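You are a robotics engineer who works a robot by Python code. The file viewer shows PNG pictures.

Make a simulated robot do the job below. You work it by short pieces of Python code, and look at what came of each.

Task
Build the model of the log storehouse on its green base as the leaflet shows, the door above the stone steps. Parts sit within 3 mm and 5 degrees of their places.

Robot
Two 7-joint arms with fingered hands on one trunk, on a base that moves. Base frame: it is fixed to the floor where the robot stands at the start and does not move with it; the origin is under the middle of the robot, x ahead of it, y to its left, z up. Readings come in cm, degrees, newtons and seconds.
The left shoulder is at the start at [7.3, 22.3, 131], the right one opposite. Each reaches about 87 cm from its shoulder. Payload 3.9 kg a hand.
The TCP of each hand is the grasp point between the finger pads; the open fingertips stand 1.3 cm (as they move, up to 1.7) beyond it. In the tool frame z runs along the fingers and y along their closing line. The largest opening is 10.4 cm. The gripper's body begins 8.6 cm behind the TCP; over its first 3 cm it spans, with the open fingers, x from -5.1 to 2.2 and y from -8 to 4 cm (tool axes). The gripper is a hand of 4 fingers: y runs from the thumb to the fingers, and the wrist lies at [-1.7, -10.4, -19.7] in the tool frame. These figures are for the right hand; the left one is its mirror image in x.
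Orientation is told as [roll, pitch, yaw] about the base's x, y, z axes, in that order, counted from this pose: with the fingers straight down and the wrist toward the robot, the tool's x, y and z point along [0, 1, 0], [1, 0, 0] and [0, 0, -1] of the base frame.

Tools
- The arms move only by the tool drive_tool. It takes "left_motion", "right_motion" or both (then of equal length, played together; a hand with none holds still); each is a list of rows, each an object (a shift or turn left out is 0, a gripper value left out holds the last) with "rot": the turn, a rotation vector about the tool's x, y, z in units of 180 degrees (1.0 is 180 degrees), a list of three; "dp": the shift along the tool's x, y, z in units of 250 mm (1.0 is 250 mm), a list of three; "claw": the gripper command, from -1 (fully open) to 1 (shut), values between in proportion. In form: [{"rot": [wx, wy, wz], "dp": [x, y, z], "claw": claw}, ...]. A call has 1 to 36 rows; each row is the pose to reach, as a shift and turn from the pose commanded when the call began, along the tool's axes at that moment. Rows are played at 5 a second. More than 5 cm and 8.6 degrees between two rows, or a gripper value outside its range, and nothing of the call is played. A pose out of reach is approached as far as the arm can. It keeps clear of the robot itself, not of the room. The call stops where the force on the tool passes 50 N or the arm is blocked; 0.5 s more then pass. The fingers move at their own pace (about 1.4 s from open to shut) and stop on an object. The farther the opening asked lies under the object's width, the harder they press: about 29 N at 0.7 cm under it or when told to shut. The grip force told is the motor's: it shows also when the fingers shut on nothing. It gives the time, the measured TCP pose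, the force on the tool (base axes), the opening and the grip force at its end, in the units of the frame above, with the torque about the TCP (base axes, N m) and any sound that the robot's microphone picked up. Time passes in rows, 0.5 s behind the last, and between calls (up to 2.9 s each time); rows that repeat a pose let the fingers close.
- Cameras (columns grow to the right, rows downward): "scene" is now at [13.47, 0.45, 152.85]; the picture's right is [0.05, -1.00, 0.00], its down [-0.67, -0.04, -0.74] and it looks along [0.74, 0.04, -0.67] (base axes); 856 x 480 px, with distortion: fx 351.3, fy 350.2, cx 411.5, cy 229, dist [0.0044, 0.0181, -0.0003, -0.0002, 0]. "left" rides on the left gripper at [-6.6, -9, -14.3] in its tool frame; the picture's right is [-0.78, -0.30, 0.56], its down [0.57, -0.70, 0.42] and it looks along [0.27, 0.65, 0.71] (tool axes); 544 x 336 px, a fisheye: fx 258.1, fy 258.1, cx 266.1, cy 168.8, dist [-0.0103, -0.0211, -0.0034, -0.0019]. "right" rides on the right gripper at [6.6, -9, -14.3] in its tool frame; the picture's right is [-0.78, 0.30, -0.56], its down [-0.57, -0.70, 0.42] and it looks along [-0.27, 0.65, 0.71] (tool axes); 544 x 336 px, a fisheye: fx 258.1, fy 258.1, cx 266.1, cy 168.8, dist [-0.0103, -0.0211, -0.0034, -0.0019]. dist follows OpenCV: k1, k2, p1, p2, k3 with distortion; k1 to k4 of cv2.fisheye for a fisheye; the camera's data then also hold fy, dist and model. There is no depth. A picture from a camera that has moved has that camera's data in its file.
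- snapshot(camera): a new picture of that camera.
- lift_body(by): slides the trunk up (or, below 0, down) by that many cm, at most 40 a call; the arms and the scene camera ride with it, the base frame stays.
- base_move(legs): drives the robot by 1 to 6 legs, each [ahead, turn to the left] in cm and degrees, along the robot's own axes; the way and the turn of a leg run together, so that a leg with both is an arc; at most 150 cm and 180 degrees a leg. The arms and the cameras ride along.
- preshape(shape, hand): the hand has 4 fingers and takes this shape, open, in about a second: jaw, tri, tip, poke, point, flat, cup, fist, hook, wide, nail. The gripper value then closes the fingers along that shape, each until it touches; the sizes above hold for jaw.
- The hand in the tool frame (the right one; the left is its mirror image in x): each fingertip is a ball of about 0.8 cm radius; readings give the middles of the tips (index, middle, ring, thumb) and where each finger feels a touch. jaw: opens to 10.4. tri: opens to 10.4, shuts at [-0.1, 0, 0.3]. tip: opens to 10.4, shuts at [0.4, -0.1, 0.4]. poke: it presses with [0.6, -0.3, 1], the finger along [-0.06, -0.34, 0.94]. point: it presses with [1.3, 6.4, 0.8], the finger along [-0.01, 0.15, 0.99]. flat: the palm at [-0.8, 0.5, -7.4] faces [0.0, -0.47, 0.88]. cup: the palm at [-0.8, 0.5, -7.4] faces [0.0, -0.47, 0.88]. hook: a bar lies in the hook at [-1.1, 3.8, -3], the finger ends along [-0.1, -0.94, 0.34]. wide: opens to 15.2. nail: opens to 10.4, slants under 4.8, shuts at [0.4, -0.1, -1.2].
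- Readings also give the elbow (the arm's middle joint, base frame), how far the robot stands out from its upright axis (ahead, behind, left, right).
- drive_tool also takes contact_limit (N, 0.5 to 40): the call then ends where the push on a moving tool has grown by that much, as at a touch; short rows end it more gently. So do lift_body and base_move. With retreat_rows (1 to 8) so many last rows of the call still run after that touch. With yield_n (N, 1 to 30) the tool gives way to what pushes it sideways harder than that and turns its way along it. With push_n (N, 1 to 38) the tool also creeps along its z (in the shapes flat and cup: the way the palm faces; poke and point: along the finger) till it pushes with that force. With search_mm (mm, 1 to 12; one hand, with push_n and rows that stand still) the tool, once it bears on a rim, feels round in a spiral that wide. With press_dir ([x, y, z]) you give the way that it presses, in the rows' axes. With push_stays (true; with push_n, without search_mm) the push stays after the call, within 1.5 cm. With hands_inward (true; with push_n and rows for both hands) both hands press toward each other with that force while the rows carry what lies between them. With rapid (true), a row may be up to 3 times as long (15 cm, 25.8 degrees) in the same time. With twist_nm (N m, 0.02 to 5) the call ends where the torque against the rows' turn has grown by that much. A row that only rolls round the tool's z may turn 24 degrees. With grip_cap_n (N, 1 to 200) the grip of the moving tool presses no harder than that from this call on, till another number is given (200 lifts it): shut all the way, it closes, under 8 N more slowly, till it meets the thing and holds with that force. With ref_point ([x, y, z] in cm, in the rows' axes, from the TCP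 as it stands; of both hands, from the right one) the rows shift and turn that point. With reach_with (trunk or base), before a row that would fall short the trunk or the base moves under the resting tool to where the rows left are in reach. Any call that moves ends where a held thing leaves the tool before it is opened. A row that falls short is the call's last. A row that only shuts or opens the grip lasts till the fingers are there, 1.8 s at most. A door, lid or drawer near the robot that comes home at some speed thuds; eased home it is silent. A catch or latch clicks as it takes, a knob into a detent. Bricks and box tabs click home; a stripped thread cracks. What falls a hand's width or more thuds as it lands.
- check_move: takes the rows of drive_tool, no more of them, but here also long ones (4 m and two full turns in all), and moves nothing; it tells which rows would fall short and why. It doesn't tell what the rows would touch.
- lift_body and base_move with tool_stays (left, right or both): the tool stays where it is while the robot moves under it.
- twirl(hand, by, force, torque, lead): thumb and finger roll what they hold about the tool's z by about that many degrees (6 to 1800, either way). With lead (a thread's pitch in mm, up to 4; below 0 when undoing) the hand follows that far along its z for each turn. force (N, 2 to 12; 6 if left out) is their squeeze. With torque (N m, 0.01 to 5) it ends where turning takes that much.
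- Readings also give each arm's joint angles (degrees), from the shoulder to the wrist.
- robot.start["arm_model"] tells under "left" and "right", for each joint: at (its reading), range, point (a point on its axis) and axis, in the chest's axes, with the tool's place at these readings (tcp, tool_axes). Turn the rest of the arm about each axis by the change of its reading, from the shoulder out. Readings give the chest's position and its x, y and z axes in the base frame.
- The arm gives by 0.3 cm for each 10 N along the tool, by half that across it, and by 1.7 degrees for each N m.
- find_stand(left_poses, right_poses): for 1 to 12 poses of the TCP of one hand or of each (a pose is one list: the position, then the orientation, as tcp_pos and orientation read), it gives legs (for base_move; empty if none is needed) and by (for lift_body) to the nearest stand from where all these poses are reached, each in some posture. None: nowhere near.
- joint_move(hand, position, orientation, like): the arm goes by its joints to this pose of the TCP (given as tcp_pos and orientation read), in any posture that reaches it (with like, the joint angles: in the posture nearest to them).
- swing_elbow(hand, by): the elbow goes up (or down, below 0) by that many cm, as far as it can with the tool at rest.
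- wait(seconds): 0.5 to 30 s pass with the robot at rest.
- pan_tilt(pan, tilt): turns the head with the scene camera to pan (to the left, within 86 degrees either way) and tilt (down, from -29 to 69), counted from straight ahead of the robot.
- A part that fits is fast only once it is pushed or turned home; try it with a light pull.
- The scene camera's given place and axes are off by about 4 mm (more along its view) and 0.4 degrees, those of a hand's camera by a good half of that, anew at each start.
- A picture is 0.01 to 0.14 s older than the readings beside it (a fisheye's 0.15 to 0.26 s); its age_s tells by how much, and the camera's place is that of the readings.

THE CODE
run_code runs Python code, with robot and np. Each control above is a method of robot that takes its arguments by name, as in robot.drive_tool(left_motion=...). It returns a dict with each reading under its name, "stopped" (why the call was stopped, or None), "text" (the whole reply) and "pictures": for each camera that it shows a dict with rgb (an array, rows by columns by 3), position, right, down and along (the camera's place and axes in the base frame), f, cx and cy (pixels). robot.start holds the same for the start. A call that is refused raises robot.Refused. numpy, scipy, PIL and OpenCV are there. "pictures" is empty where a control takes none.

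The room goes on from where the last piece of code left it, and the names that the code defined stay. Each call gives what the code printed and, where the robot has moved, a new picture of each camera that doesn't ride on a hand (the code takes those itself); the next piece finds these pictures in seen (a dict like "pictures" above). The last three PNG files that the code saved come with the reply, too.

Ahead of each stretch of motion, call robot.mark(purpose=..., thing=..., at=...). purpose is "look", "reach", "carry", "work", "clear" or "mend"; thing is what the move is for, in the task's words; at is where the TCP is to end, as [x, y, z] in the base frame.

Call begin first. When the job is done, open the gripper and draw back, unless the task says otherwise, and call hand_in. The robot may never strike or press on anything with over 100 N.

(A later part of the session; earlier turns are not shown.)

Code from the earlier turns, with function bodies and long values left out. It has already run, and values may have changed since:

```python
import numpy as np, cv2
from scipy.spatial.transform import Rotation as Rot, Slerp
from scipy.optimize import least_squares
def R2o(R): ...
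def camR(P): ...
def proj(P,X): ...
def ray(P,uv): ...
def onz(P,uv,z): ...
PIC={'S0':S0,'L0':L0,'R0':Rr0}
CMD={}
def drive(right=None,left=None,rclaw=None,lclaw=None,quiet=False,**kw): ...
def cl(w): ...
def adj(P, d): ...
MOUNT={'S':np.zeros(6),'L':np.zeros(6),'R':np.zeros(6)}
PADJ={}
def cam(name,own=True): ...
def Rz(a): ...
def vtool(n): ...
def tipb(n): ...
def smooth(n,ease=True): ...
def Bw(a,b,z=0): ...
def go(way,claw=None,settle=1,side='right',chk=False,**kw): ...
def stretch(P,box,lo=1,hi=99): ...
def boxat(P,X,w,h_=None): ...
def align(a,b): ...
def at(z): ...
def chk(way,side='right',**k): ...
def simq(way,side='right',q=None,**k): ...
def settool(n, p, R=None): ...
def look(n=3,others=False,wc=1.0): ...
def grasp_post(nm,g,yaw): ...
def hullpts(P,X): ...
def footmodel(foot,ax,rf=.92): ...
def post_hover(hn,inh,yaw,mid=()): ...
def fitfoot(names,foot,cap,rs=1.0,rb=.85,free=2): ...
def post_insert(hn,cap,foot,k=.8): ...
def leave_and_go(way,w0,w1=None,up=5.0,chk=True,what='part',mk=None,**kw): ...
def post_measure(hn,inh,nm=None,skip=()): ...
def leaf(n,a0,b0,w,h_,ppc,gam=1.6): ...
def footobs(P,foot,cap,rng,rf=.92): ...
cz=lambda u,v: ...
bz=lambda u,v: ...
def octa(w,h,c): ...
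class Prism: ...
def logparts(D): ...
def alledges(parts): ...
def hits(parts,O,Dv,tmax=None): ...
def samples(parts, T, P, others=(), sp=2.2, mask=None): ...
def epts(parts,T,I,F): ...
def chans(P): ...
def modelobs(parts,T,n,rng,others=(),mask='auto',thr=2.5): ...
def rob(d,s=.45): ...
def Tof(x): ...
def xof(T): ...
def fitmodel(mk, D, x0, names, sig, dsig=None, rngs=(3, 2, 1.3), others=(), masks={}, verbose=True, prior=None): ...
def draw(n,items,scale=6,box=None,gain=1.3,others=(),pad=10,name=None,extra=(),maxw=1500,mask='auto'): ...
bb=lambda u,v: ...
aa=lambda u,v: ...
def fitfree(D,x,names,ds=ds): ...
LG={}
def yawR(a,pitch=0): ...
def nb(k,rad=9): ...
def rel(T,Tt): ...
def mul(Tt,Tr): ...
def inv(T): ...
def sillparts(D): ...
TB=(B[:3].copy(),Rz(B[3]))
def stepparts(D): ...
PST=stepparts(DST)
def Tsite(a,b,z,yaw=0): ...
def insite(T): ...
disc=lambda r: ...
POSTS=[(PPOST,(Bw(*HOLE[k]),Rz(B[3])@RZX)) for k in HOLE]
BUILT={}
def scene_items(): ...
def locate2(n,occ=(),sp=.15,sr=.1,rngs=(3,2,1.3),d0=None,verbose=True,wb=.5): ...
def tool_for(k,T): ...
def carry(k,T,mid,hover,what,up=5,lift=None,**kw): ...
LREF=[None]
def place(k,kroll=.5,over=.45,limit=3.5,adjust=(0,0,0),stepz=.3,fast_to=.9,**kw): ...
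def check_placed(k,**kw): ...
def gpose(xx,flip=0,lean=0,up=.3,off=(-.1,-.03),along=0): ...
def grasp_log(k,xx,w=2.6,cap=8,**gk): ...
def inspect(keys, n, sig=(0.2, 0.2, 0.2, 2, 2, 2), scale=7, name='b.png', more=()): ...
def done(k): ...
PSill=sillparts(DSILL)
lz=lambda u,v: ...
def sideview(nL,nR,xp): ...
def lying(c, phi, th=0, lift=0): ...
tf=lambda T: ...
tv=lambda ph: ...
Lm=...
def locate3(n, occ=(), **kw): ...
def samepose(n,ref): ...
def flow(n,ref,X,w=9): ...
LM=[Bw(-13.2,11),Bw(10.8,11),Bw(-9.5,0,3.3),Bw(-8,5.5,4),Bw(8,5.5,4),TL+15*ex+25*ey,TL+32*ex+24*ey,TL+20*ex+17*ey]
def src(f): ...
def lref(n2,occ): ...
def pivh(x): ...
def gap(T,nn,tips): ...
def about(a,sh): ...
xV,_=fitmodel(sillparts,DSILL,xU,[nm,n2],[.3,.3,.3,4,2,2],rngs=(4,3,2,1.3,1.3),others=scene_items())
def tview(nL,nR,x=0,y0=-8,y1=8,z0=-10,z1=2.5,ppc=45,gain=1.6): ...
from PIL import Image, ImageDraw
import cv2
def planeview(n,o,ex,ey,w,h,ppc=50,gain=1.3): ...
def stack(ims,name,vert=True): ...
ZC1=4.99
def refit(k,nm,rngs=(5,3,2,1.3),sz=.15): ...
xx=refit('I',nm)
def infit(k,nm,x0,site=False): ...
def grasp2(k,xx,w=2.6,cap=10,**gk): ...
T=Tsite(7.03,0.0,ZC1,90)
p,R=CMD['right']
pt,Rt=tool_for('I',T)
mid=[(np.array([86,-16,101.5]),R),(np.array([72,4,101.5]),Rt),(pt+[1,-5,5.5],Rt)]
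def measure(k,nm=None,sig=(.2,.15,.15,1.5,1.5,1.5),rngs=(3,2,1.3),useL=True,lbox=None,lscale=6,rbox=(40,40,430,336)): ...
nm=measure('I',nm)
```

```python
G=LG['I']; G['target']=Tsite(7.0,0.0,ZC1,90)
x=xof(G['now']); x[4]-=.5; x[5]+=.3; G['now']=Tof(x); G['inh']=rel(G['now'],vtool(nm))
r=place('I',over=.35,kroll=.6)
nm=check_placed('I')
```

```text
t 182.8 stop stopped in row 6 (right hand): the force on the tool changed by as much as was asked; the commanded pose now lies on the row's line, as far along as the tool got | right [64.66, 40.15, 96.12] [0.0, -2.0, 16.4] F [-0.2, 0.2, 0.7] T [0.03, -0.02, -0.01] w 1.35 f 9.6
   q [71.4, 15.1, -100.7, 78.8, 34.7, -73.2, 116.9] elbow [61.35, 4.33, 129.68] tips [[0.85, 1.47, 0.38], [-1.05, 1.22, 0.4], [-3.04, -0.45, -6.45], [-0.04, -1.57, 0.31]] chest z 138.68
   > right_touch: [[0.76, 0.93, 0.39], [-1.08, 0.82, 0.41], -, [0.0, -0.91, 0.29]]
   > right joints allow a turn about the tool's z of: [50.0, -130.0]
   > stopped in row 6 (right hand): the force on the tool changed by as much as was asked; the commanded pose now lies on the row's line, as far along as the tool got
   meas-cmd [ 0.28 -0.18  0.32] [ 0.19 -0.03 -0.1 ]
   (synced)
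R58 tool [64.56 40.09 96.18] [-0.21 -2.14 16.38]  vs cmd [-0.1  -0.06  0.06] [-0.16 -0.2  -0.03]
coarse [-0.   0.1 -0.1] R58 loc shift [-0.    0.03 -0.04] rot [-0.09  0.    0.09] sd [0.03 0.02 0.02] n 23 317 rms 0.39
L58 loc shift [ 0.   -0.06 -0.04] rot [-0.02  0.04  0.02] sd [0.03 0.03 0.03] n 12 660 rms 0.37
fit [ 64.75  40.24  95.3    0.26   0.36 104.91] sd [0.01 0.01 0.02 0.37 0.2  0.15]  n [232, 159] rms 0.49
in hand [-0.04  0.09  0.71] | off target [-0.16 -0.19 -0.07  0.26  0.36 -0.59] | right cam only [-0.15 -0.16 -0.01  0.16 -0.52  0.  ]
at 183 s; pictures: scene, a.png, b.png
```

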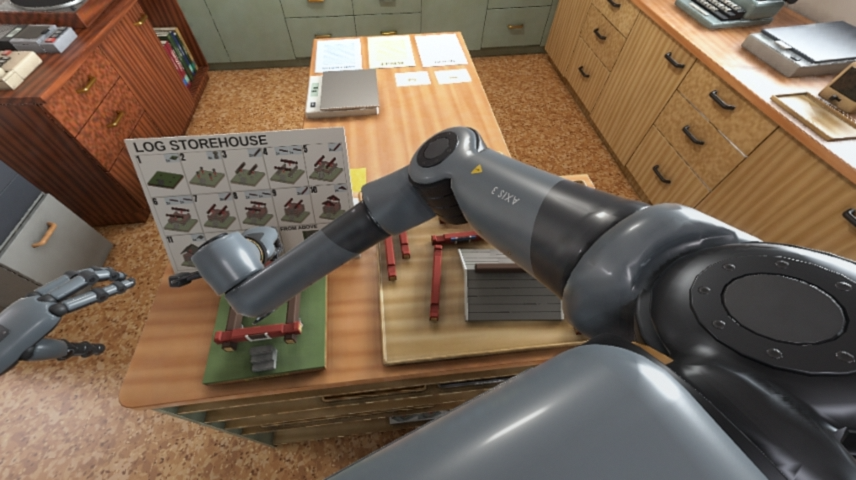

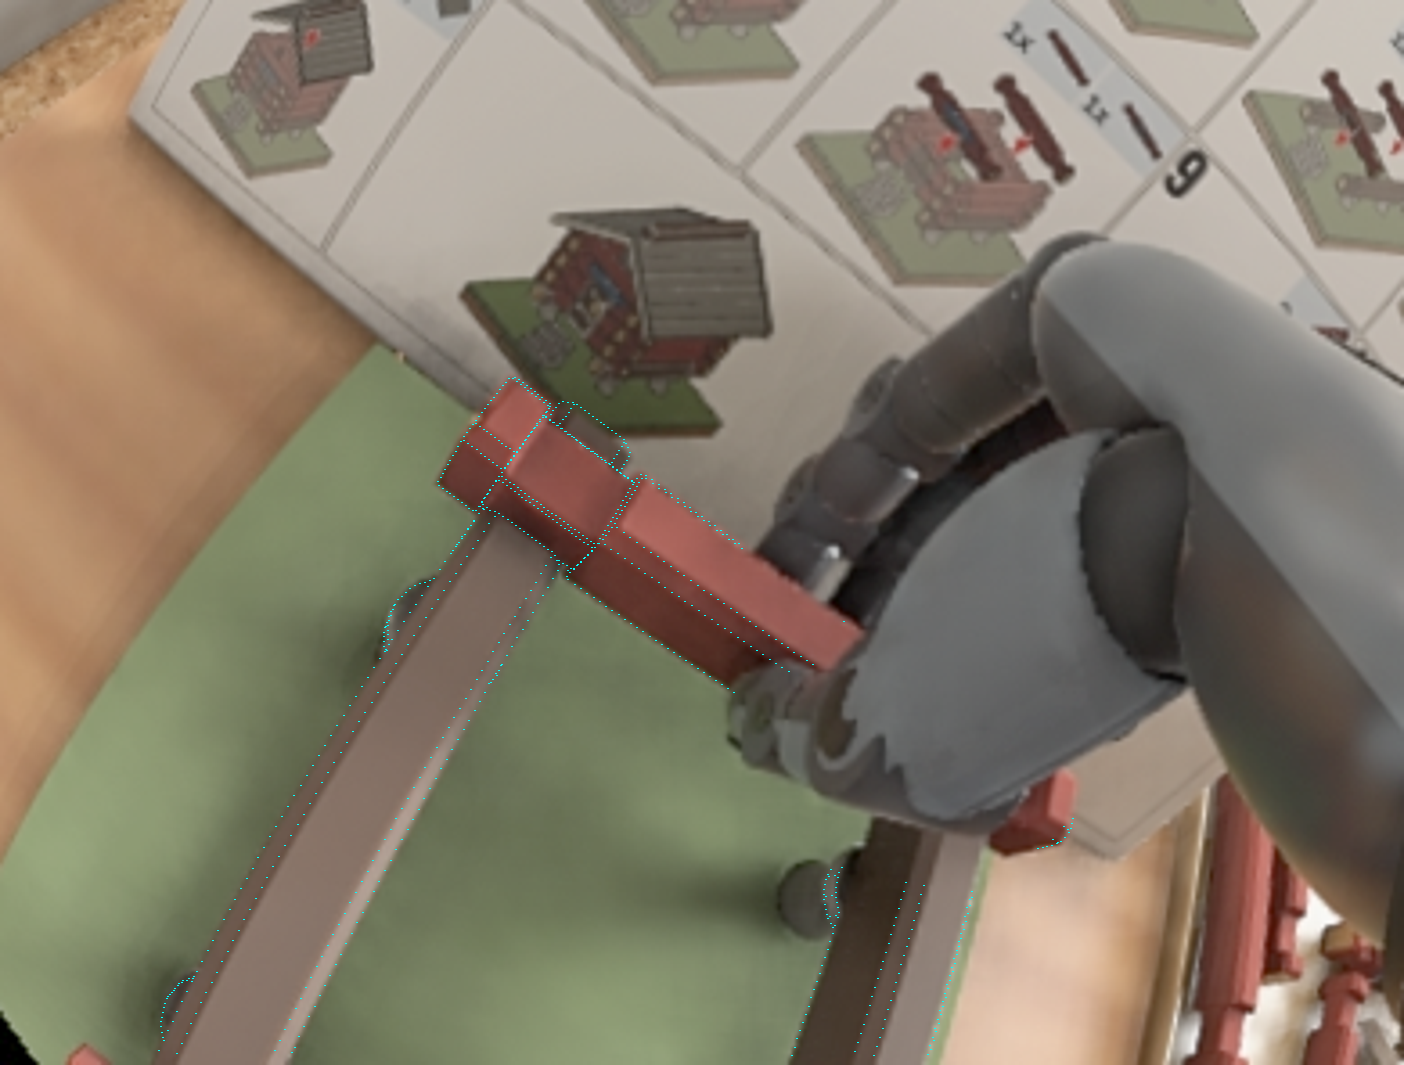

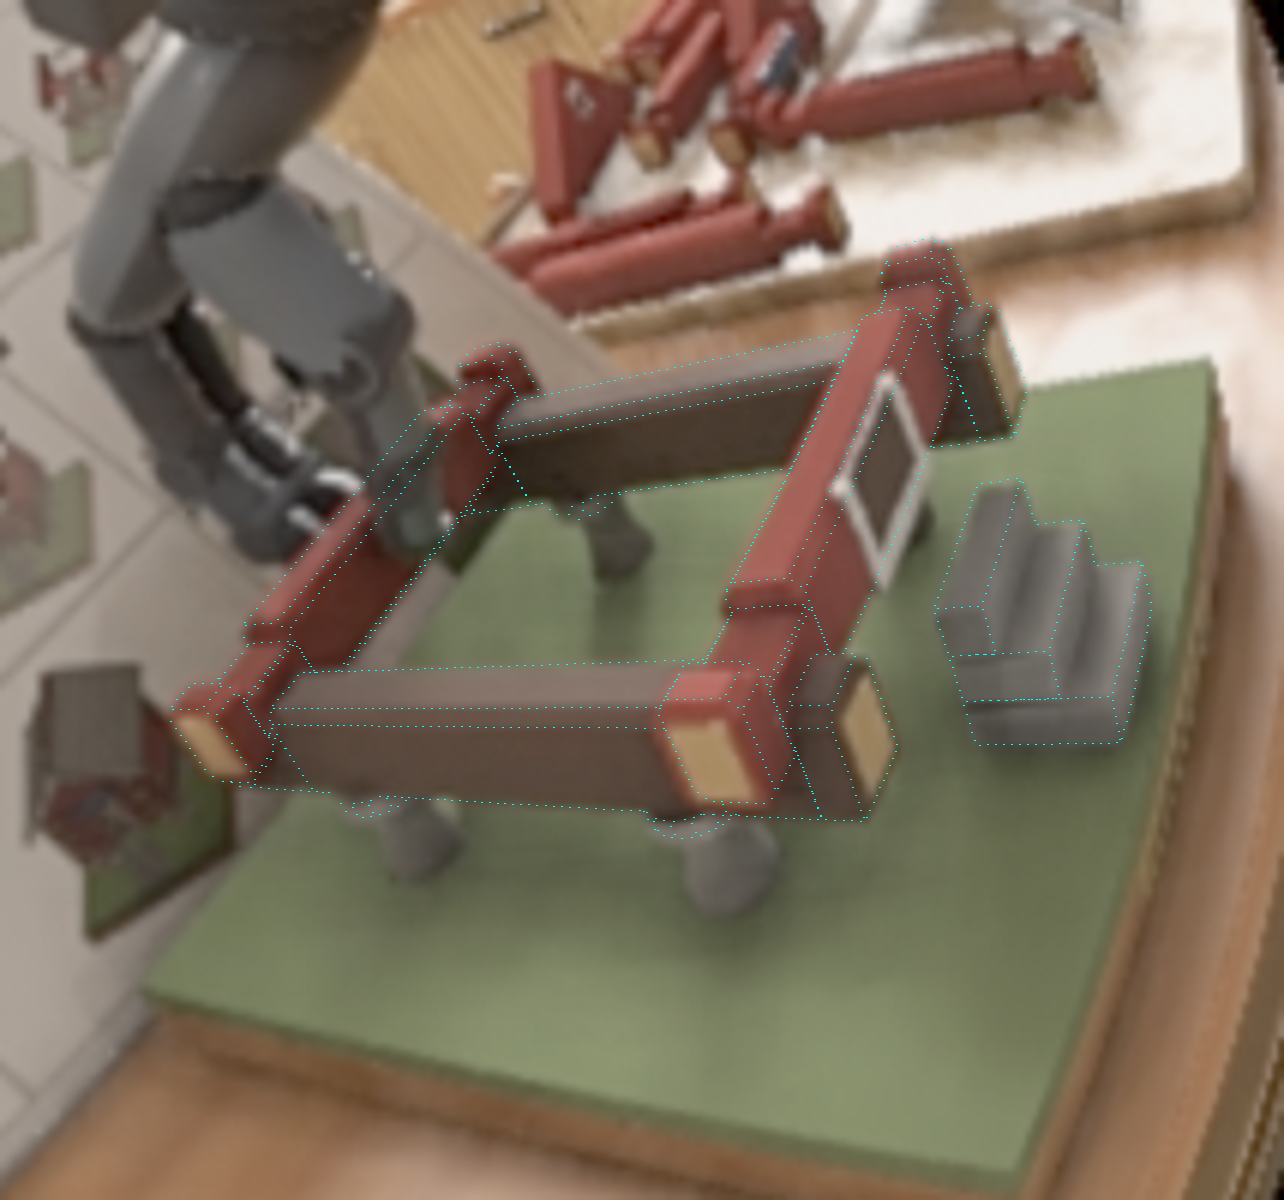

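```python
def nudge(k,gain=1.0,lift=.08,dyaw=None):
    G=LG[k]; Tt=G['target']; Tn=G['now']; dv=(Tt[0]-Tn[0])*gain; dv[2]=0
    e=Rot.from_matrix(Tt[1].T@Tn[1]).as_euler('xyz',degrees=True); dyaw=-e[2]*.7 if dyaw is None else dyaw
    p,R=CMD['right']; R2=Rz(dyaw)@R
    return drive(right=[(p+dv*.5+[0,0,lift],R2),(p+dv+[0,0,lift],R2),(p+dv,R2),(p+dv,R2)],contact_limit=4)
r=nudge('I',.9,dyaw=.2)
nm=check_placed('I')
```

```text
t 183.8 stop None | right [64.4, 40.12, 96.08] [-0.3, -2.1, 16.9] F [-0.7, -0.5, 0.5] T [-0.02, -0.01, -0.02] w 1.35 f 10.1
   q [71.5, 15.3, -100.8, 79.2, 34.5, -73.1, 116.8] elbow [61.55, 4.22, 129.35] tips [[0.85, 1.47, 0.38], [-1.05, 1.22, 0.4], [-3.04, -0.45, -6.45], [-0.04, -1.57, 0.31]] chest z 138.75
   > right_touch: [[0.79, 0.91, 0.42], [-1.12, 0.87, 0.41], -, [-0.05, -0.89, 0.25]]
   > right joints allow a turn about the tool's z of: [50.0, -130.0]
   meas-cmd [-0.02 -0.22  0.07] [-0.01  0.01  0.23]
R59 tool [64.46 40.1  96.1 ] [-0.19 -2.19 16.9 ]  vs cmd [ 0.04 -0.25  0.1 ] [ 0.12 -0.04  0.24]
coarse [ 0.2  0.1 -0. ] R59 loc shift [-0.02 -0.02 -0.02] rot [-0.12 -0.02  0.07] sd [0.03 0.02 0.02] n 21 313 rms 0.38
L59 loc shift [0.04 0.01 0.05] rot [0.01 0.01 0.  ] sd [0.03 0.03 0.03] n 13 661 rms 0.37
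fit [ 64.77  40.25  95.3   -0.45   0.48 105.14] sd [0.01 0.01 0.02 0.37 0.19 0.15]  n [237, 163] rms 0.54
in hand [-0.05  0.12  0.77] | off target [-0.16 -0.21 -0.08 -0.45  0.48 -0.36] | right cam only [-0.14 -0.16  0.02 -0.46 -0.29  0.3 ]
at 184 s; pictures: scene, a.png, b.png
```

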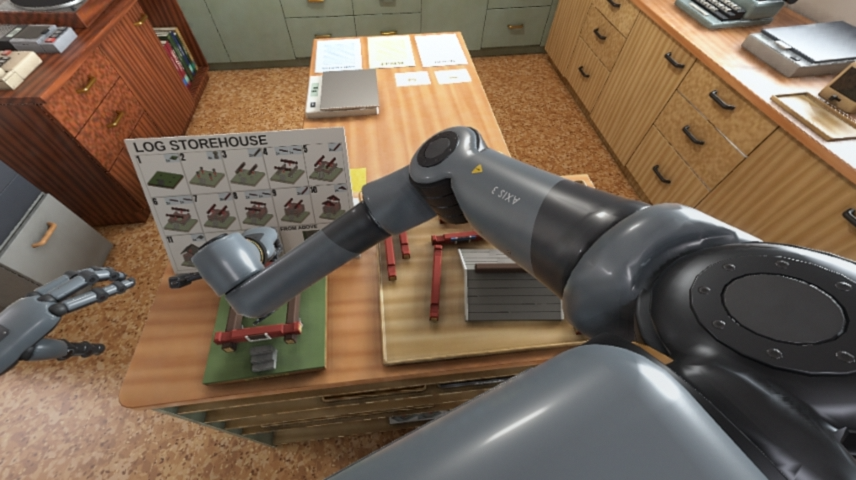

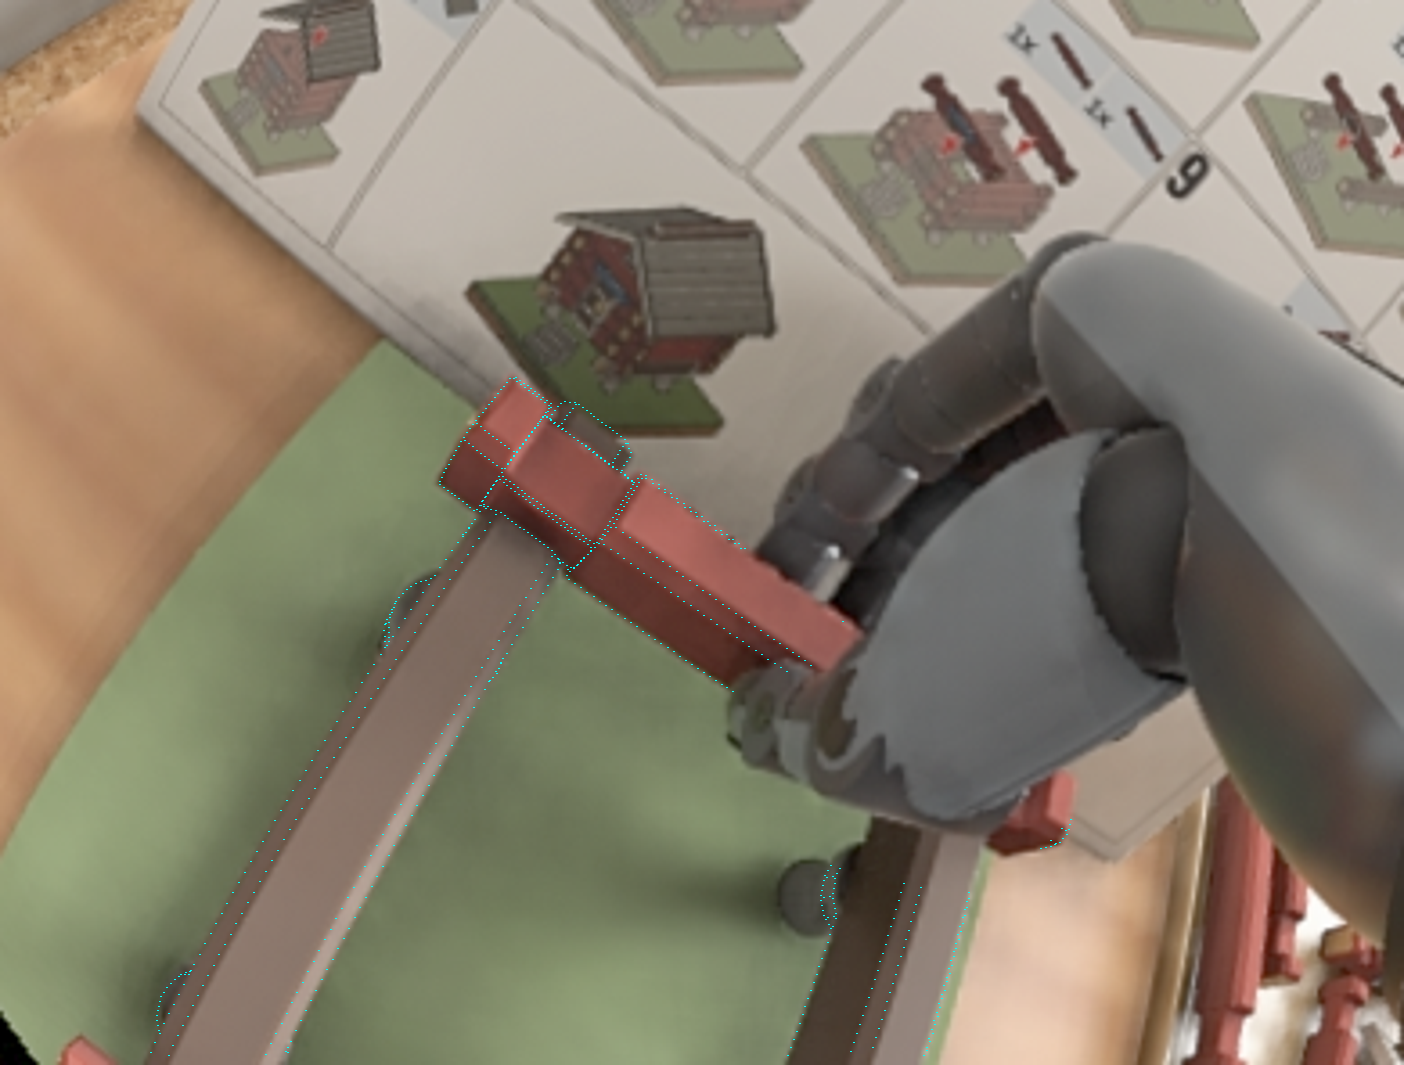

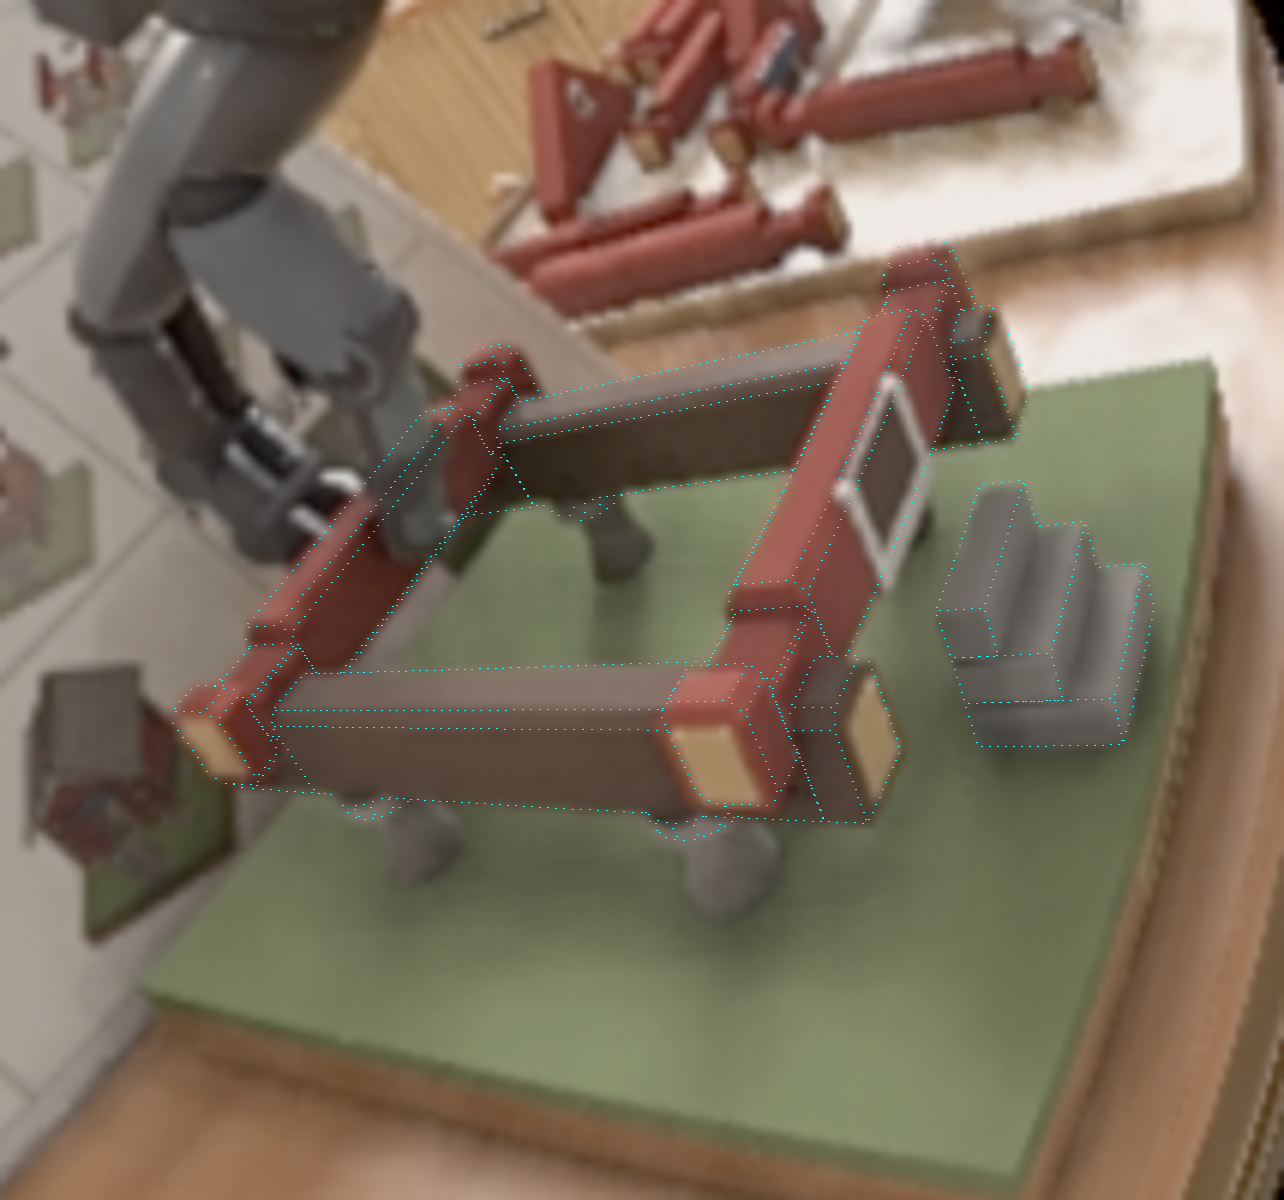

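```python
p,R=CMD['right']; dv=G['target'][0]-G['now'][0]; dv[2]=0; dv*=.35
r=drive(right=[(p+dv+[0,0,.4],R),(p+dv+[0,0,.45],R),(p+dv+[0,0,.2],R),(p+dv+[0,0,0],R),(p+dv+[0,0,-.15],R),(p+dv+[0,0,-.15],R)],contact_limit=2.5)
nm=check_placed('I')
```

```text
t 185.7 stop stopped in row 6 (right hand): the force on the tool changed by as much as was asked; the commanded pose now lies on the row's line, as far along as the tool got | right [64.36, 40.19, 96.15] [-0.3, -2.1, 16.9] F [-0.1, 0.6, 0.5] T [-0.02, 0.03, 0.01] w 1.35 f 10.0
   q [71.3, 14.9, -100.5, 78.8, 34.5, -73.2, 116.6] elbow [61.33, 4.28, 129.61] tips [[0.85, 1.47, 0.38], [-1.05, 1.22, 0.4], [-3.04, -0.45, -6.45], [-0.04, -1.57, 0.31]] chest z 138.74
   > right_touch: [[0.78, 0.9, 0.44], [-1.11, 0.81, 0.4], -, [-0.08, -0.91, 0.33]]
   > right joints allow a turn about the tool's z of: [50.0, -130.0]
   > stopped in row 6 (right hand): the force on the tool changed by as much as was asked; the commanded pose now lies on the row's line, as far along as the tool got
   meas-cmd [-0.16 -0.1   0.25] [-0.01  0.08 -0.07]
   (synced)
R60 tool [64.41 40.22 96.2 ] [-0.21 -2.12 16.9 ]  vs cmd [0.05 0.03 0.05] [0.09 0.   0.  ]
coarse [ 0.1  0.2 -0.1] R60 loc shift [ 0.04 -0.03  0.02] rot [ 0.08 -0.02 -0.14] sd [0.03 0.02 0.02] n 23 319 rms 0.37
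L60 loc shift [0.02 0.06 0.04] rot [ 0.05 -0.01 -0.03] sd [0.03 0.03 0.03] n 11 654 rms 0.38
fit [ 64.69  40.35  95.32   0.17   0.51 104.97] sd [0.01 0.01 0.02 0.38 0.19 0.15]  n [242, 160] rms 0.5
in hand [-0.06  0.13  0.78] | off target [-0.04 -0.16 -0.05  0.17  0.51 -0.52] | right cam only [-0.04 -0.1   0.07  0.01 -0.6   0.34]
at 186 s; pictures: scene, a.png, b.png
```

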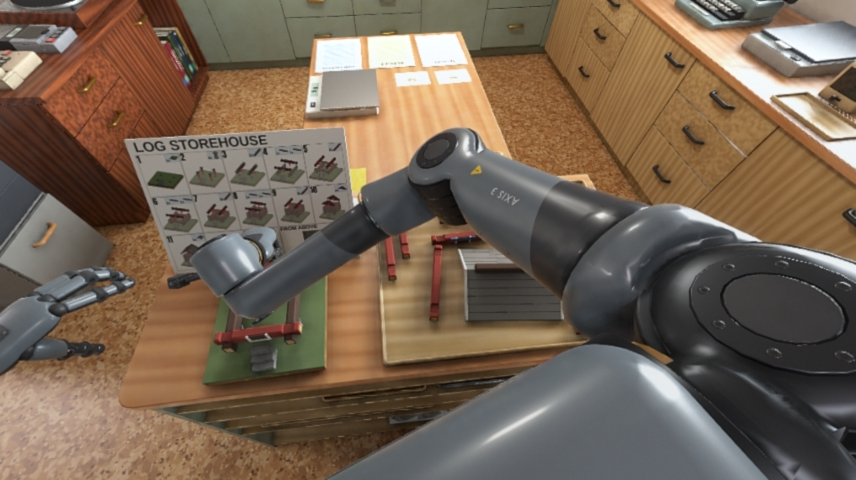

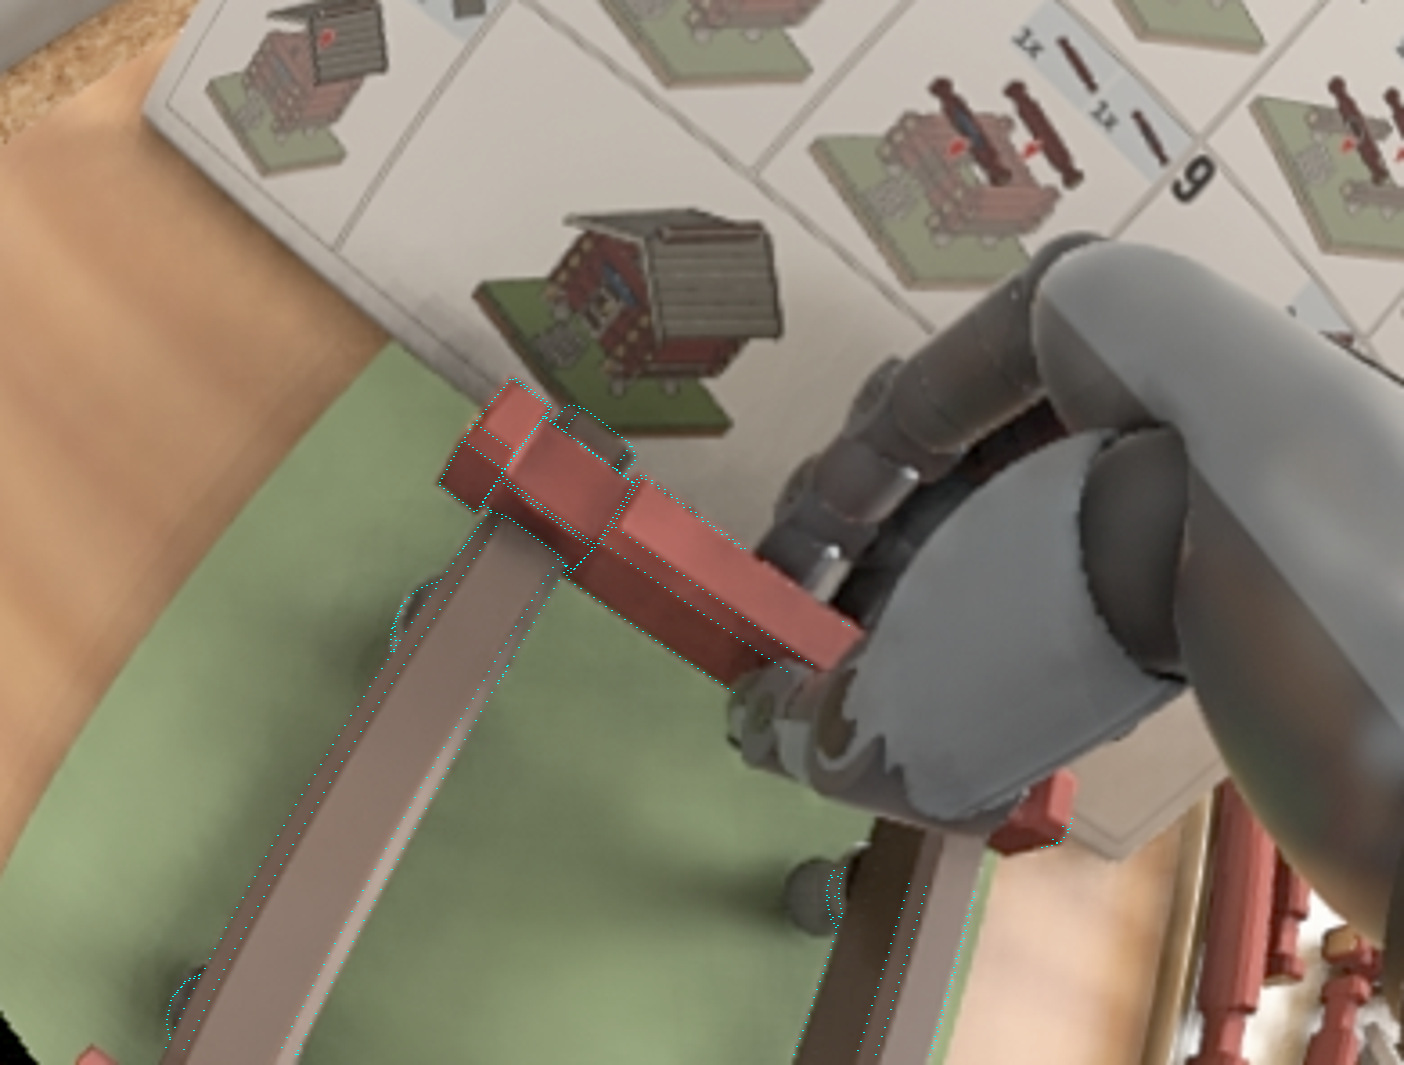

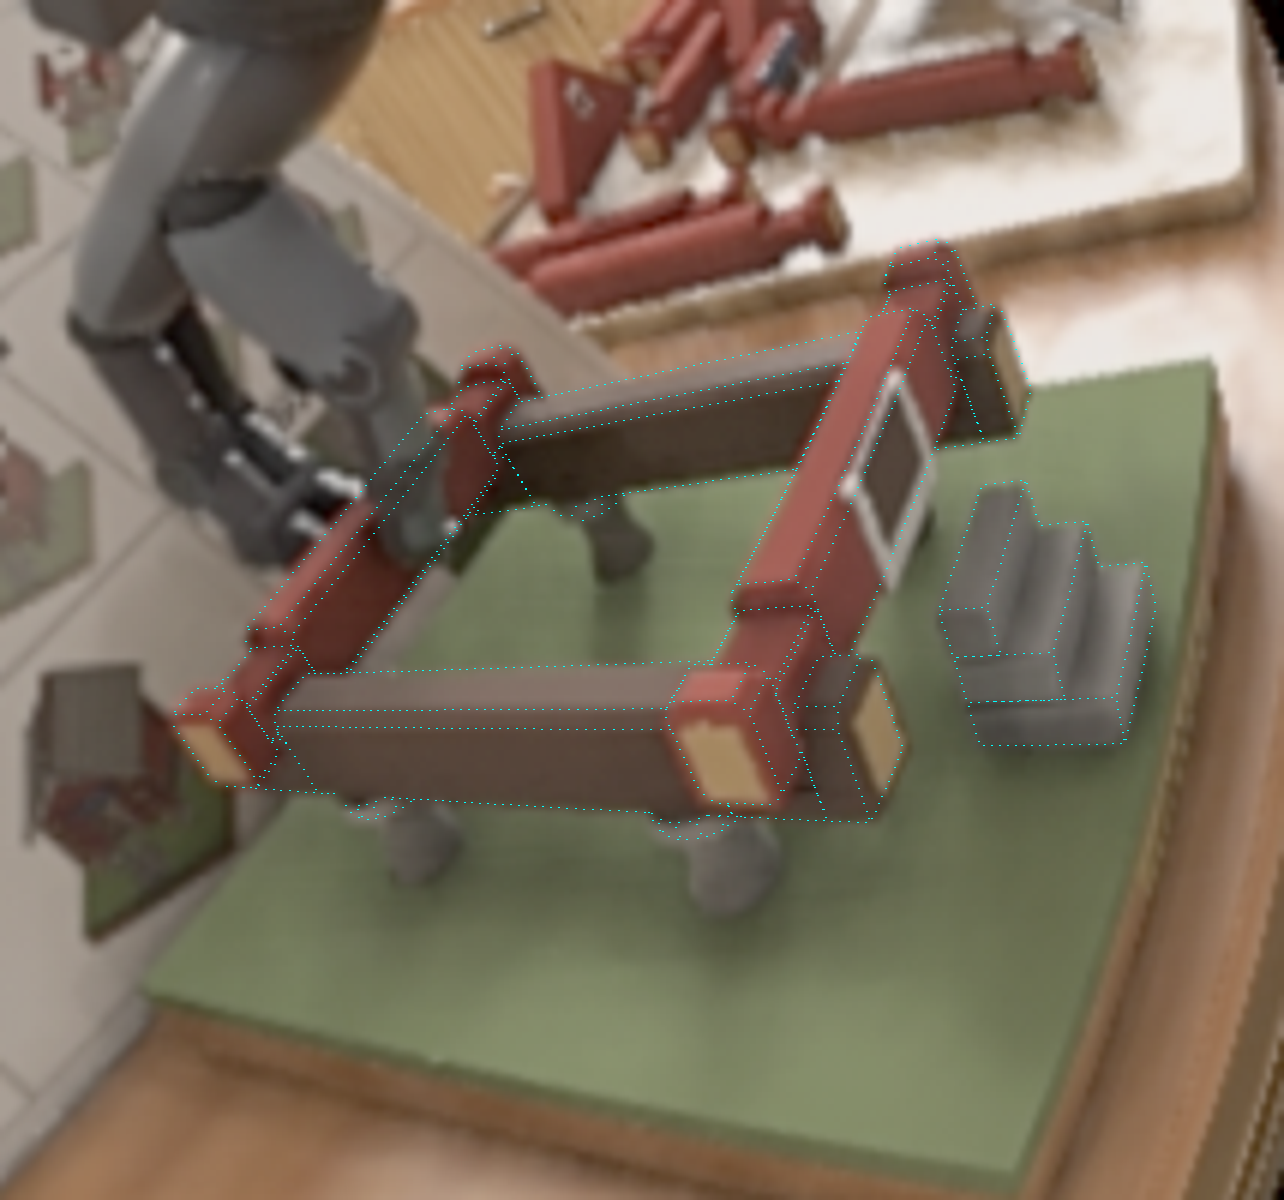

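```python
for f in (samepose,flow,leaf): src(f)
print(type(LM),type(Lm))
try: print(LM if not isinstance(LM,np.ndarray) else LM.shape)
except Exception as e: print(e)
for n_ in ('L32','L39','L44','L47','L50','L55','L57','L58','L59','L60'):
    P=cam(n_); print(n_,P['position'].round(2),Rot.from_matrix(camR(P)).as_euler('xyz',degrees=True).round(2))
Image.fromarray(PIC['L60']['rgb'].astype(np.uint8)).resize((1360,840),Image.BICUBIC).save('a.png')
```

```text
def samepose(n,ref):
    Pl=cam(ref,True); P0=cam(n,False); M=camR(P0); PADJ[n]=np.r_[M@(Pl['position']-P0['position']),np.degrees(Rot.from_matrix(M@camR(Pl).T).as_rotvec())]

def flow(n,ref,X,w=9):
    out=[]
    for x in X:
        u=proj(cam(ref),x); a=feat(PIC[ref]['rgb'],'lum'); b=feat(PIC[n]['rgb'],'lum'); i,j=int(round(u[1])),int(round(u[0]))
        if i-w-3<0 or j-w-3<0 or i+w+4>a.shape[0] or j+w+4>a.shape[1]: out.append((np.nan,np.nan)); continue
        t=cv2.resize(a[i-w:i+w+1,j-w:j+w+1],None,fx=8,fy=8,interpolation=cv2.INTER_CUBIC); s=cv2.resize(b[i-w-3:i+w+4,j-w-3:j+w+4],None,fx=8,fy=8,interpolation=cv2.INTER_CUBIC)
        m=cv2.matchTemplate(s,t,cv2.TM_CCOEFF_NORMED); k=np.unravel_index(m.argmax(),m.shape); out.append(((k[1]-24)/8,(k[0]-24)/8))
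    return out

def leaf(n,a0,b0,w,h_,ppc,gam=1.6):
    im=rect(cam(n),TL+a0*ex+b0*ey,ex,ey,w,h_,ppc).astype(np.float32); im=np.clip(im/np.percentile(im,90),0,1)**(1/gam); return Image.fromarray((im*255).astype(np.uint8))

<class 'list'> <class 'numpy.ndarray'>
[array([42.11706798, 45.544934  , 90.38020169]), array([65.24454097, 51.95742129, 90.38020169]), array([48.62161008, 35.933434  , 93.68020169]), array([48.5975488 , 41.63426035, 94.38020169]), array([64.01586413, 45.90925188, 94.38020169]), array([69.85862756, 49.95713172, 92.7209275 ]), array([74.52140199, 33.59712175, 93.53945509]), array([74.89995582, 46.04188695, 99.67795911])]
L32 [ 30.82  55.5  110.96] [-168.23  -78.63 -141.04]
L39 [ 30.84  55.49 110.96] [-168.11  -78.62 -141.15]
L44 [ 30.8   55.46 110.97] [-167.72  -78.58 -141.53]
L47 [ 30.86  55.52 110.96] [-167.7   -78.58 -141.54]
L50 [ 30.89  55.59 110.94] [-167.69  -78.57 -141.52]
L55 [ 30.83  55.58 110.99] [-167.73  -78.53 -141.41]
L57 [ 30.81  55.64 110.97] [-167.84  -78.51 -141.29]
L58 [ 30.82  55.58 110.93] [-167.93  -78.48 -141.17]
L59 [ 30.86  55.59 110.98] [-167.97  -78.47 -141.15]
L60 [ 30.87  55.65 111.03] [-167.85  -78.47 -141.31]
at 186 s; pictures: a.png
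```

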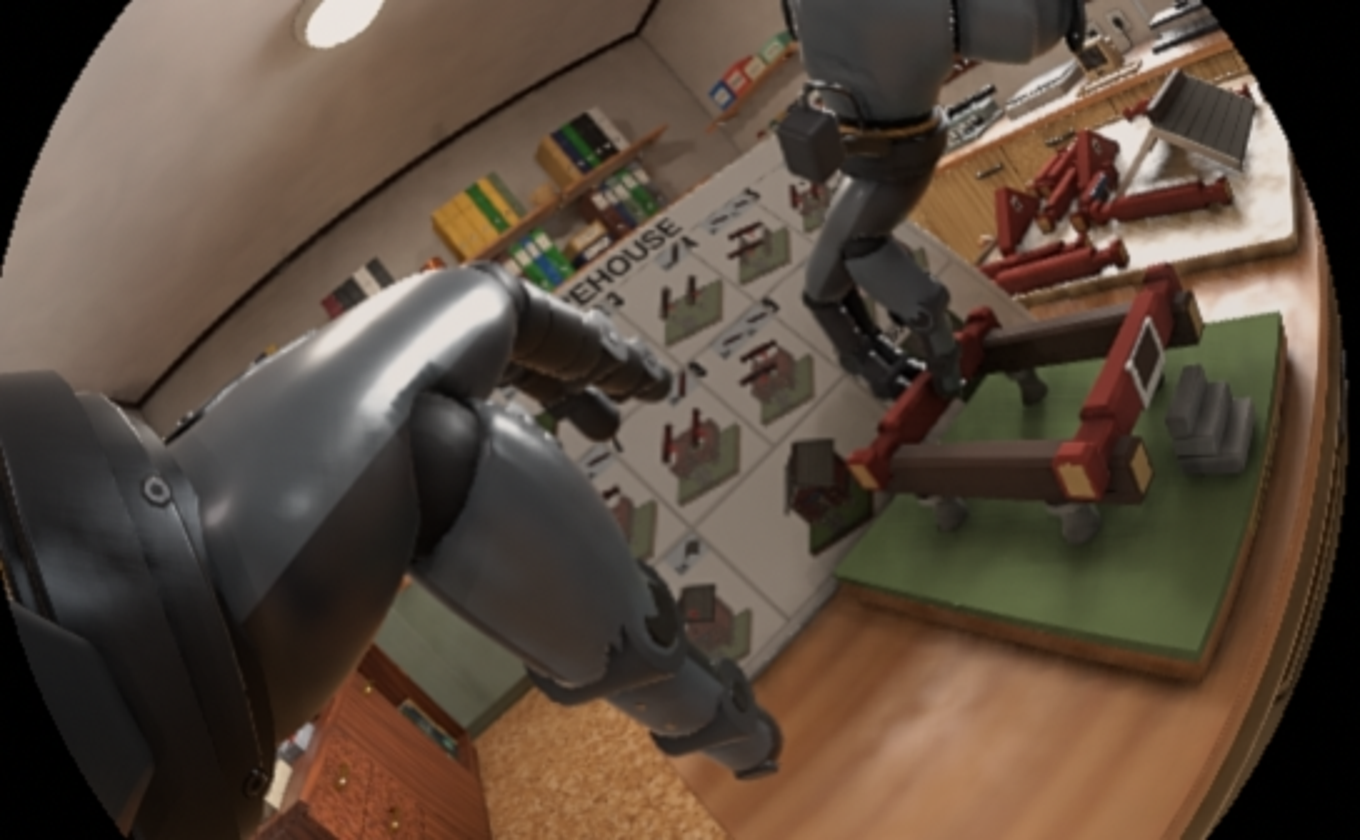

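```python
def lum(n): return cv2.GaussianBlur(np.sqrt(PIC[n]['rgb'].astype(np.float32).mean(2)/255),(0,0),.7)
def track(n,ref,U,w=7,s=4):
    a=lum(ref); b=lum(n); out=[]
    for u in U:
        j,i=int(round(u[0])),int(round(u[1]))
        t=a[i-w:i+w+1,j-w:j+w+1]; S_=b[i-w-s:i+w+s+1,j-w-s:j+w+s+1]
        m=cv2.matchTemplate(S_,t,cv2.TM_CCOEFF_NORMED); k=np.unravel_index(m.argmax(),m.shape)
        W=np.array([[1,0,k[1]],[0,1,k[0]]],np.float32)
        try: cc,W=cv2.findTransformECC(t,S_,W,cv2.MOTION_TRANSLATION,(3,30,1e-4),None,1)
        except Exception: cc=0
        out.append((W[0,2]-s,W[1,2]-s,cc))
    return np.array(out)
# reference for the left camera: static things only
def locate_static(n,sp=.1,sr=.08):
    global BUILT
    keep=BUILT; occ=list(BUILT.values()); BUILT={}
    try: locate2(n,occ,sp=sp,sr=sr,rngs=(2,1.5,1.2))
    finally: BUILT=keep
for n_ in ('L45','L46','L47'):
    samepose(n_,'L44'); keep=dict(BUILT); BUILT={'dk1':BUILT['dk1'],'x':(PSill,Tof(xV))}; locate_static(n_); BUILT=keep
    P=cam(n_); print(n_,P['position'].round(2),Rot.from_matrix(camR(cam('L44'))@camR(P).T).as_rotvec(degrees=True).round(2))
ref='L46'; P=cam(ref)
pix=np.array([(1205,660),(838,578),(1282,314),(1180,440),(1245,420),(1190,368),(1190,465),(1078,535),(950,522),(700,460),(720,610),(690,555),(810,470),(690,305),(660,245),(600,280),(770,375),(755,255),(735,215),(480,215),(575,150),(625,200),(540,255),(360,285),(740,90),(1295,245),(1243,165),(1175,75),(370,690),(450,740)])/2.5
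def leafhit(P,u):
    r_=np.ravel(ray(P,u)); o=P['position']; p0=LM[5]; nrm=np.cross(LM[6]-LM[5],LM[7]-LM[5]); nrm/=np.linalg.norm(nrm)
    return o+r_*((p0-o)@nrm)/(r_@nrm)
X=[]
for i,u in enumerate(pix):
    if i<3: X.append(np.ravel(onz(P,u,90.38)))
    elif i<7: X.append(np.ravel(onz(P,u,92.4)))
    elif i<9: X.append(np.ravel(onz(P,u,90.6)))
    elif i<19: X.append(leafhit(P,u))
    elif i in (25,26): X.append(np.ravel(onz(P,u,89.4)))
    elif i==27: X.append(np.ravel(onz(P,u,96)))
    else: r_=np.ravel(ray(P,u)); X.append(P['position']+r_/np.linalg.norm(r_)*(250 if i<25 else 130))
LX=np.array(X); LU=pix; LR=ref
def lref(n2,occ=None,verbose=True):
    samepose(n2,LR); tr=track(n2,LR,LU); ok=tr[:,2]>.93; d0=PADJ[n2].copy(); m=MOUNT['L']; U0=proj(cam(LR),LX)
    def res(d): return np.r_[rob((proj(adj(PIC[n2],m+d),LX[ok])-U0[ok]-tr[ok,:2]).ravel(),.15)/.1,(d-d0)/.3]
    s=least_squares(res,d0,method='lm'); PADJ[n2]=s.x; LREF[0]=n2
    if verbose: print(n2,'tracked',ok.sum(),'shift',(camR(PIC[n2]).T@(s.x-d0)[:3]).round(2),'rot',(s.x-d0)[3:].round(2),'rms px',(np.sqrt(np.mean(s.fun[:-6]**2))*.1).round(2))
    return tr
for n_ in ('L40','L48','L50','L55','L57','L58','L59','L60'): tr=lref(n_)
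print(tr.round(2).T)
```

```text
L45 loc shift [0.01 0.03 0.02] rot [-0.01  0.01 -0.02] sd [0.04 0.05 0.05] n 25 181 rms 0.45
L45 [ 30.81  55.48 110.99] [ 0.01  0.02 -0.01]
L46 loc shift [0.05 0.1  0.01] rot [-0.01  0.    0.01] sd [0.05 0.05 0.05] n 19 183 rms 0.45
L46 [ 30.85  55.56 110.97] [-0.01 -0.01 -0.01]
L47 loc shift [ 0.05  0.07 -0.  ] rot [-0.02  0.    0.01] sd [0.04 0.05 0.05] n 22 187 rms 0.45
L47 [ 30.85  55.53 110.97] [-0.01 -0.   -0.02]
L40 tracked 30 shift [-0.01  0.   -0.01] rot [-0.   -0.01 -0.01] rms px 0.06
L48 tracked 28 shift [-0.01 -0.   -0.01] rot [ 0.02 -0.   -0.01] rms px 0.06
L50 tracked 28 shift [ 0.03  0.03 -0.03] rot [-0.01  0.   -0.01] rms px 0.09
L55 tracked 26 shift [-0.01 -0.02 -0.  ] rot [ 0.03 -0.01 -0.  ] rms px 0.1
L57 tracked 23 shift [-0.03  0.03 -0.01] rot [ 0.01 -0.01 -0.02] rms px 0.1
L58 tracked 23 shift [-0.01 -0.   -0.02] rot [ 0.02 -0.02 -0.01] rms px 0.07
L59 tracked 23 shift [-0.01 -0.   -0.01] rot [ 0.03 -0.    0.  ] rms px 0.08
L60 tracked 23 shift [-0.   -0.   -0.01] rot [ 0.01 -0.01 -0.01] rms px 0.08
[[-0.11 -0.63  0.11 -4.11 -0.04 -3.28 -0.74  0.75  2.01 -0.06 -0.03 -0.03 -0.18 -0.01 -0.02  0.04 -0.05 -0.03 -0.    0.01  0.08  0.01  0.01  0.02  0.05  0.13  1.23  0.05 -0.   -0.02]
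 [-0.11  0.14 -0.    0.44  0.39 -6.51  1.58  0.24  0.81  0.01  0.01 -0.02 -0.1   0.    0.01  0.04  0.01  0.03  0.04  0.02  0.09  0.08 -0.    0.03  0.07  0.24  2.67  0.01  0.06  0.06]
 [ 1.    0.99  1.    0.67  1.    0.4   0.83  0.96  0.9   1.    1.    1.    0.91  1.    1.    1.    1.    1.    1.    1.    1.    1.    0.99  1.    1.    0.91  0.43  1.    1.    0.99]]
at 186 s; pictures: none, as the robot has not moved
```

```python
for n_ in ('S45','S44','S43'):
    keep=dict(BUILT); BUILT={'dk1':BUILT['dk1'],'x':(PSill,Tof(xV))}; locate_static(n_,sp=.15,sr=.06); BUILT=keep
    P=cam(n_); print(n_,P['position'].round(2),proj(P,Bw(0,0,5)).round(2))
SR='S45'; P=cam(SR)
pixs=np.array([(205,384),(326,367),(264,358),(168,179),(207,177),(247,173),(286,170),(150,146),(200,144),(250,141),(180,220),(220,215),(195,250),(383,362),(458,175),(495,163),(313,105),(378,113),(412,80),(452,77),(325,39),(45,235),(700,135),(710,100),(410,20),(125,400)],float)
X=[]
for i,u in enumerate(pixs):
    if i<2: X.append(np.ravel(onz(P,u,90.38)))
    elif i==2: X.append(np.ravel(onz(P,u,92.5)))
    elif i<13: X.append(leafhit(P,u))
    elif i<21 or i==25: X.append(np.ravel(onz(P,u,89)))
    else: X.append(np.ravel(onz(P,u,50)))
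SX=np.array(X); SU=pixs
def sref(n3,verbose=True):
    samepose(n3,SR); tr=track(n3,SR,SU); ok=tr[:,2]>.95; d0=PADJ[n3].copy(); m=MOUNT['S']; U0=proj(cam(SR),SX)
    def res(d): return np.r_[rob((proj(adj(PIC[n3],m+d),SX[ok])-U0[ok]-tr[ok,:2]).ravel(),.15)/.1,(d-d0)/.3]
    s=least_squares(res,d0,method='lm'); PADJ[n3]=s.x
    if verbose: print(n3,'tracked',ok.sum(),'shift',(camR(PIC[n3]).T@(s.x-d0)[:3]).round(2),'rot',(s.x-d0)[3:].round(2),'rms px',(np.sqrt(np.mean(s.fun[:-6]**2))*.1).round(2))
for n_ in ('S43','S44','S49','S50','S55','S60'): sref(n_); print(proj(cam(n_),Bw(0,0,5)).round(2))
def offt(k,T): G=LG[k]; s=insite(T); t=insite(G['target']); return np.r_[s[:3]-t[:3],Rot.from_matrix(G['target'][1].T@T[1]).as_euler('xyz',degrees=True)].round(2)
def inspect(keys,n,sig=(.2,.2,.2,2,2,2),scale=6,name='b.png',more=(),useS=True,box=(310,55,524,265),upd=True):
    n2='L'+n[1:]; n3='S'+n[1:]; lref(n2,verbose=False); 
    if useS: sref(n3,verbose=False)
    for k in keys:
        G=LG[k]; oth=[(PST,TB)]+POSTS+[v for j,v in BUILT.items() if j!=k]
        x,_=fitmodel(G.get('mk',logparts),G['D'],xof(BUILT[k][1]),[n2]+([n3] if useS else [])+list(more),sig,rngs=(2,1.5,1.2),others=oth,verbose=False)
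        T=Tof(x); G['seen']=T; print(k,'off (a,b,z, angles)',offt(k,T))
        if upd: BUILT[k]=(G['parts'],T)
    if name: draw(n2,scene_items(),scale,box=box,gain=1.6,name=name)
print('at 55'); inspect(['dk1','dk2','D'],'R55',name=None)
done('I'); print('at 60'); inspect(['dk1','dk2','D','I'],'R60',useS=False,sig=(.15,.1,.05,.5,.3,.7))
```

```text
S45 loc shift [ 0.03 -0.02  0.01] rot [ 0.    0.01 -0.01] sd [0.07 0.07 0.08] n 82 199 rms 0.42
S45 [ 31.25   5.49 159.31] [263.76 297.87]
S44 loc shift [ 0.01 -0.02  0.01] rot [ 0.    0.02 -0.02] sd [0.07 0.07 0.08] n 84 199 rms 0.44
S44 [ 31.21   5.47 159.31] [263.79 297.76]
S43 loc shift [ 0.03 -0.   -0.  ] rot [ 0.    0.01 -0.02] sd [0.07 0.07 0.08] n 82 200 rms 0.43
S43 [ 31.4    5.58 159.28] [263.7  298.12]
S43 tracked 23 shift [ 0.18  0.11 -0.03] rot [-0.07  0.03 -0.02] rms px 0.08
[263.72 298.18]
S44 tracked 24 shift [-0.03  0.01  0.01] rot [ 0.01 -0.   -0.01] rms px 0.07
[263.87 297.8 ]
S49 tracked 21 shift [ 0.17  0.06 -0.15] rot [-0.08  0.01 -0.01] rms px 0.08
[263.44 297.85]
S50 tracked 20 shift [ 0.18  0.04 -0.17] rot [-0.08 -0.01 -0.02] rms px 0.13
[263.34 297.81]
S55 tracked 22 shift [ 0.14 -0.04 -0.34] rot [-0.04 -0.04  0.01] rms px 0.09
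[262.97 297.51]
S60 tracked 20 shift [ 0.13  0.03 -0.2 ] rot [-0.05 -0.    0.  ] rms px 0.09
[263.36 297.71]
at 55
dk1 off (a,b,z, angles) [ 0.25 -0.02 -0.02  0.2   0.06 -0.59]
dk2 off (a,b,z, angles) [-0.06  0.01  0.04  1.19 -0.02 -0.21]
D off (a,b,z, angles) [-0.02 -0.07  0.02 -0.05  0.29 -0.28]
at 60
dk1 off (a,b,z, angles) [ 0.1  -0.01 -0.02  0.33 -0.04 -0.16]
dk2 off (a,b,z, angles) [-0.1  -0.03  0.05  1.14  0.11  0.07]
D off (a,b,z, angles) [-0.11 -0.09  0.02 -0.24  0.25  0.33]
I off (a,b,z, angles) [ 0.06 -0.07 -0.05  0.07  0.57 -0.8 ]
at 186 s; pictures: b.png
```

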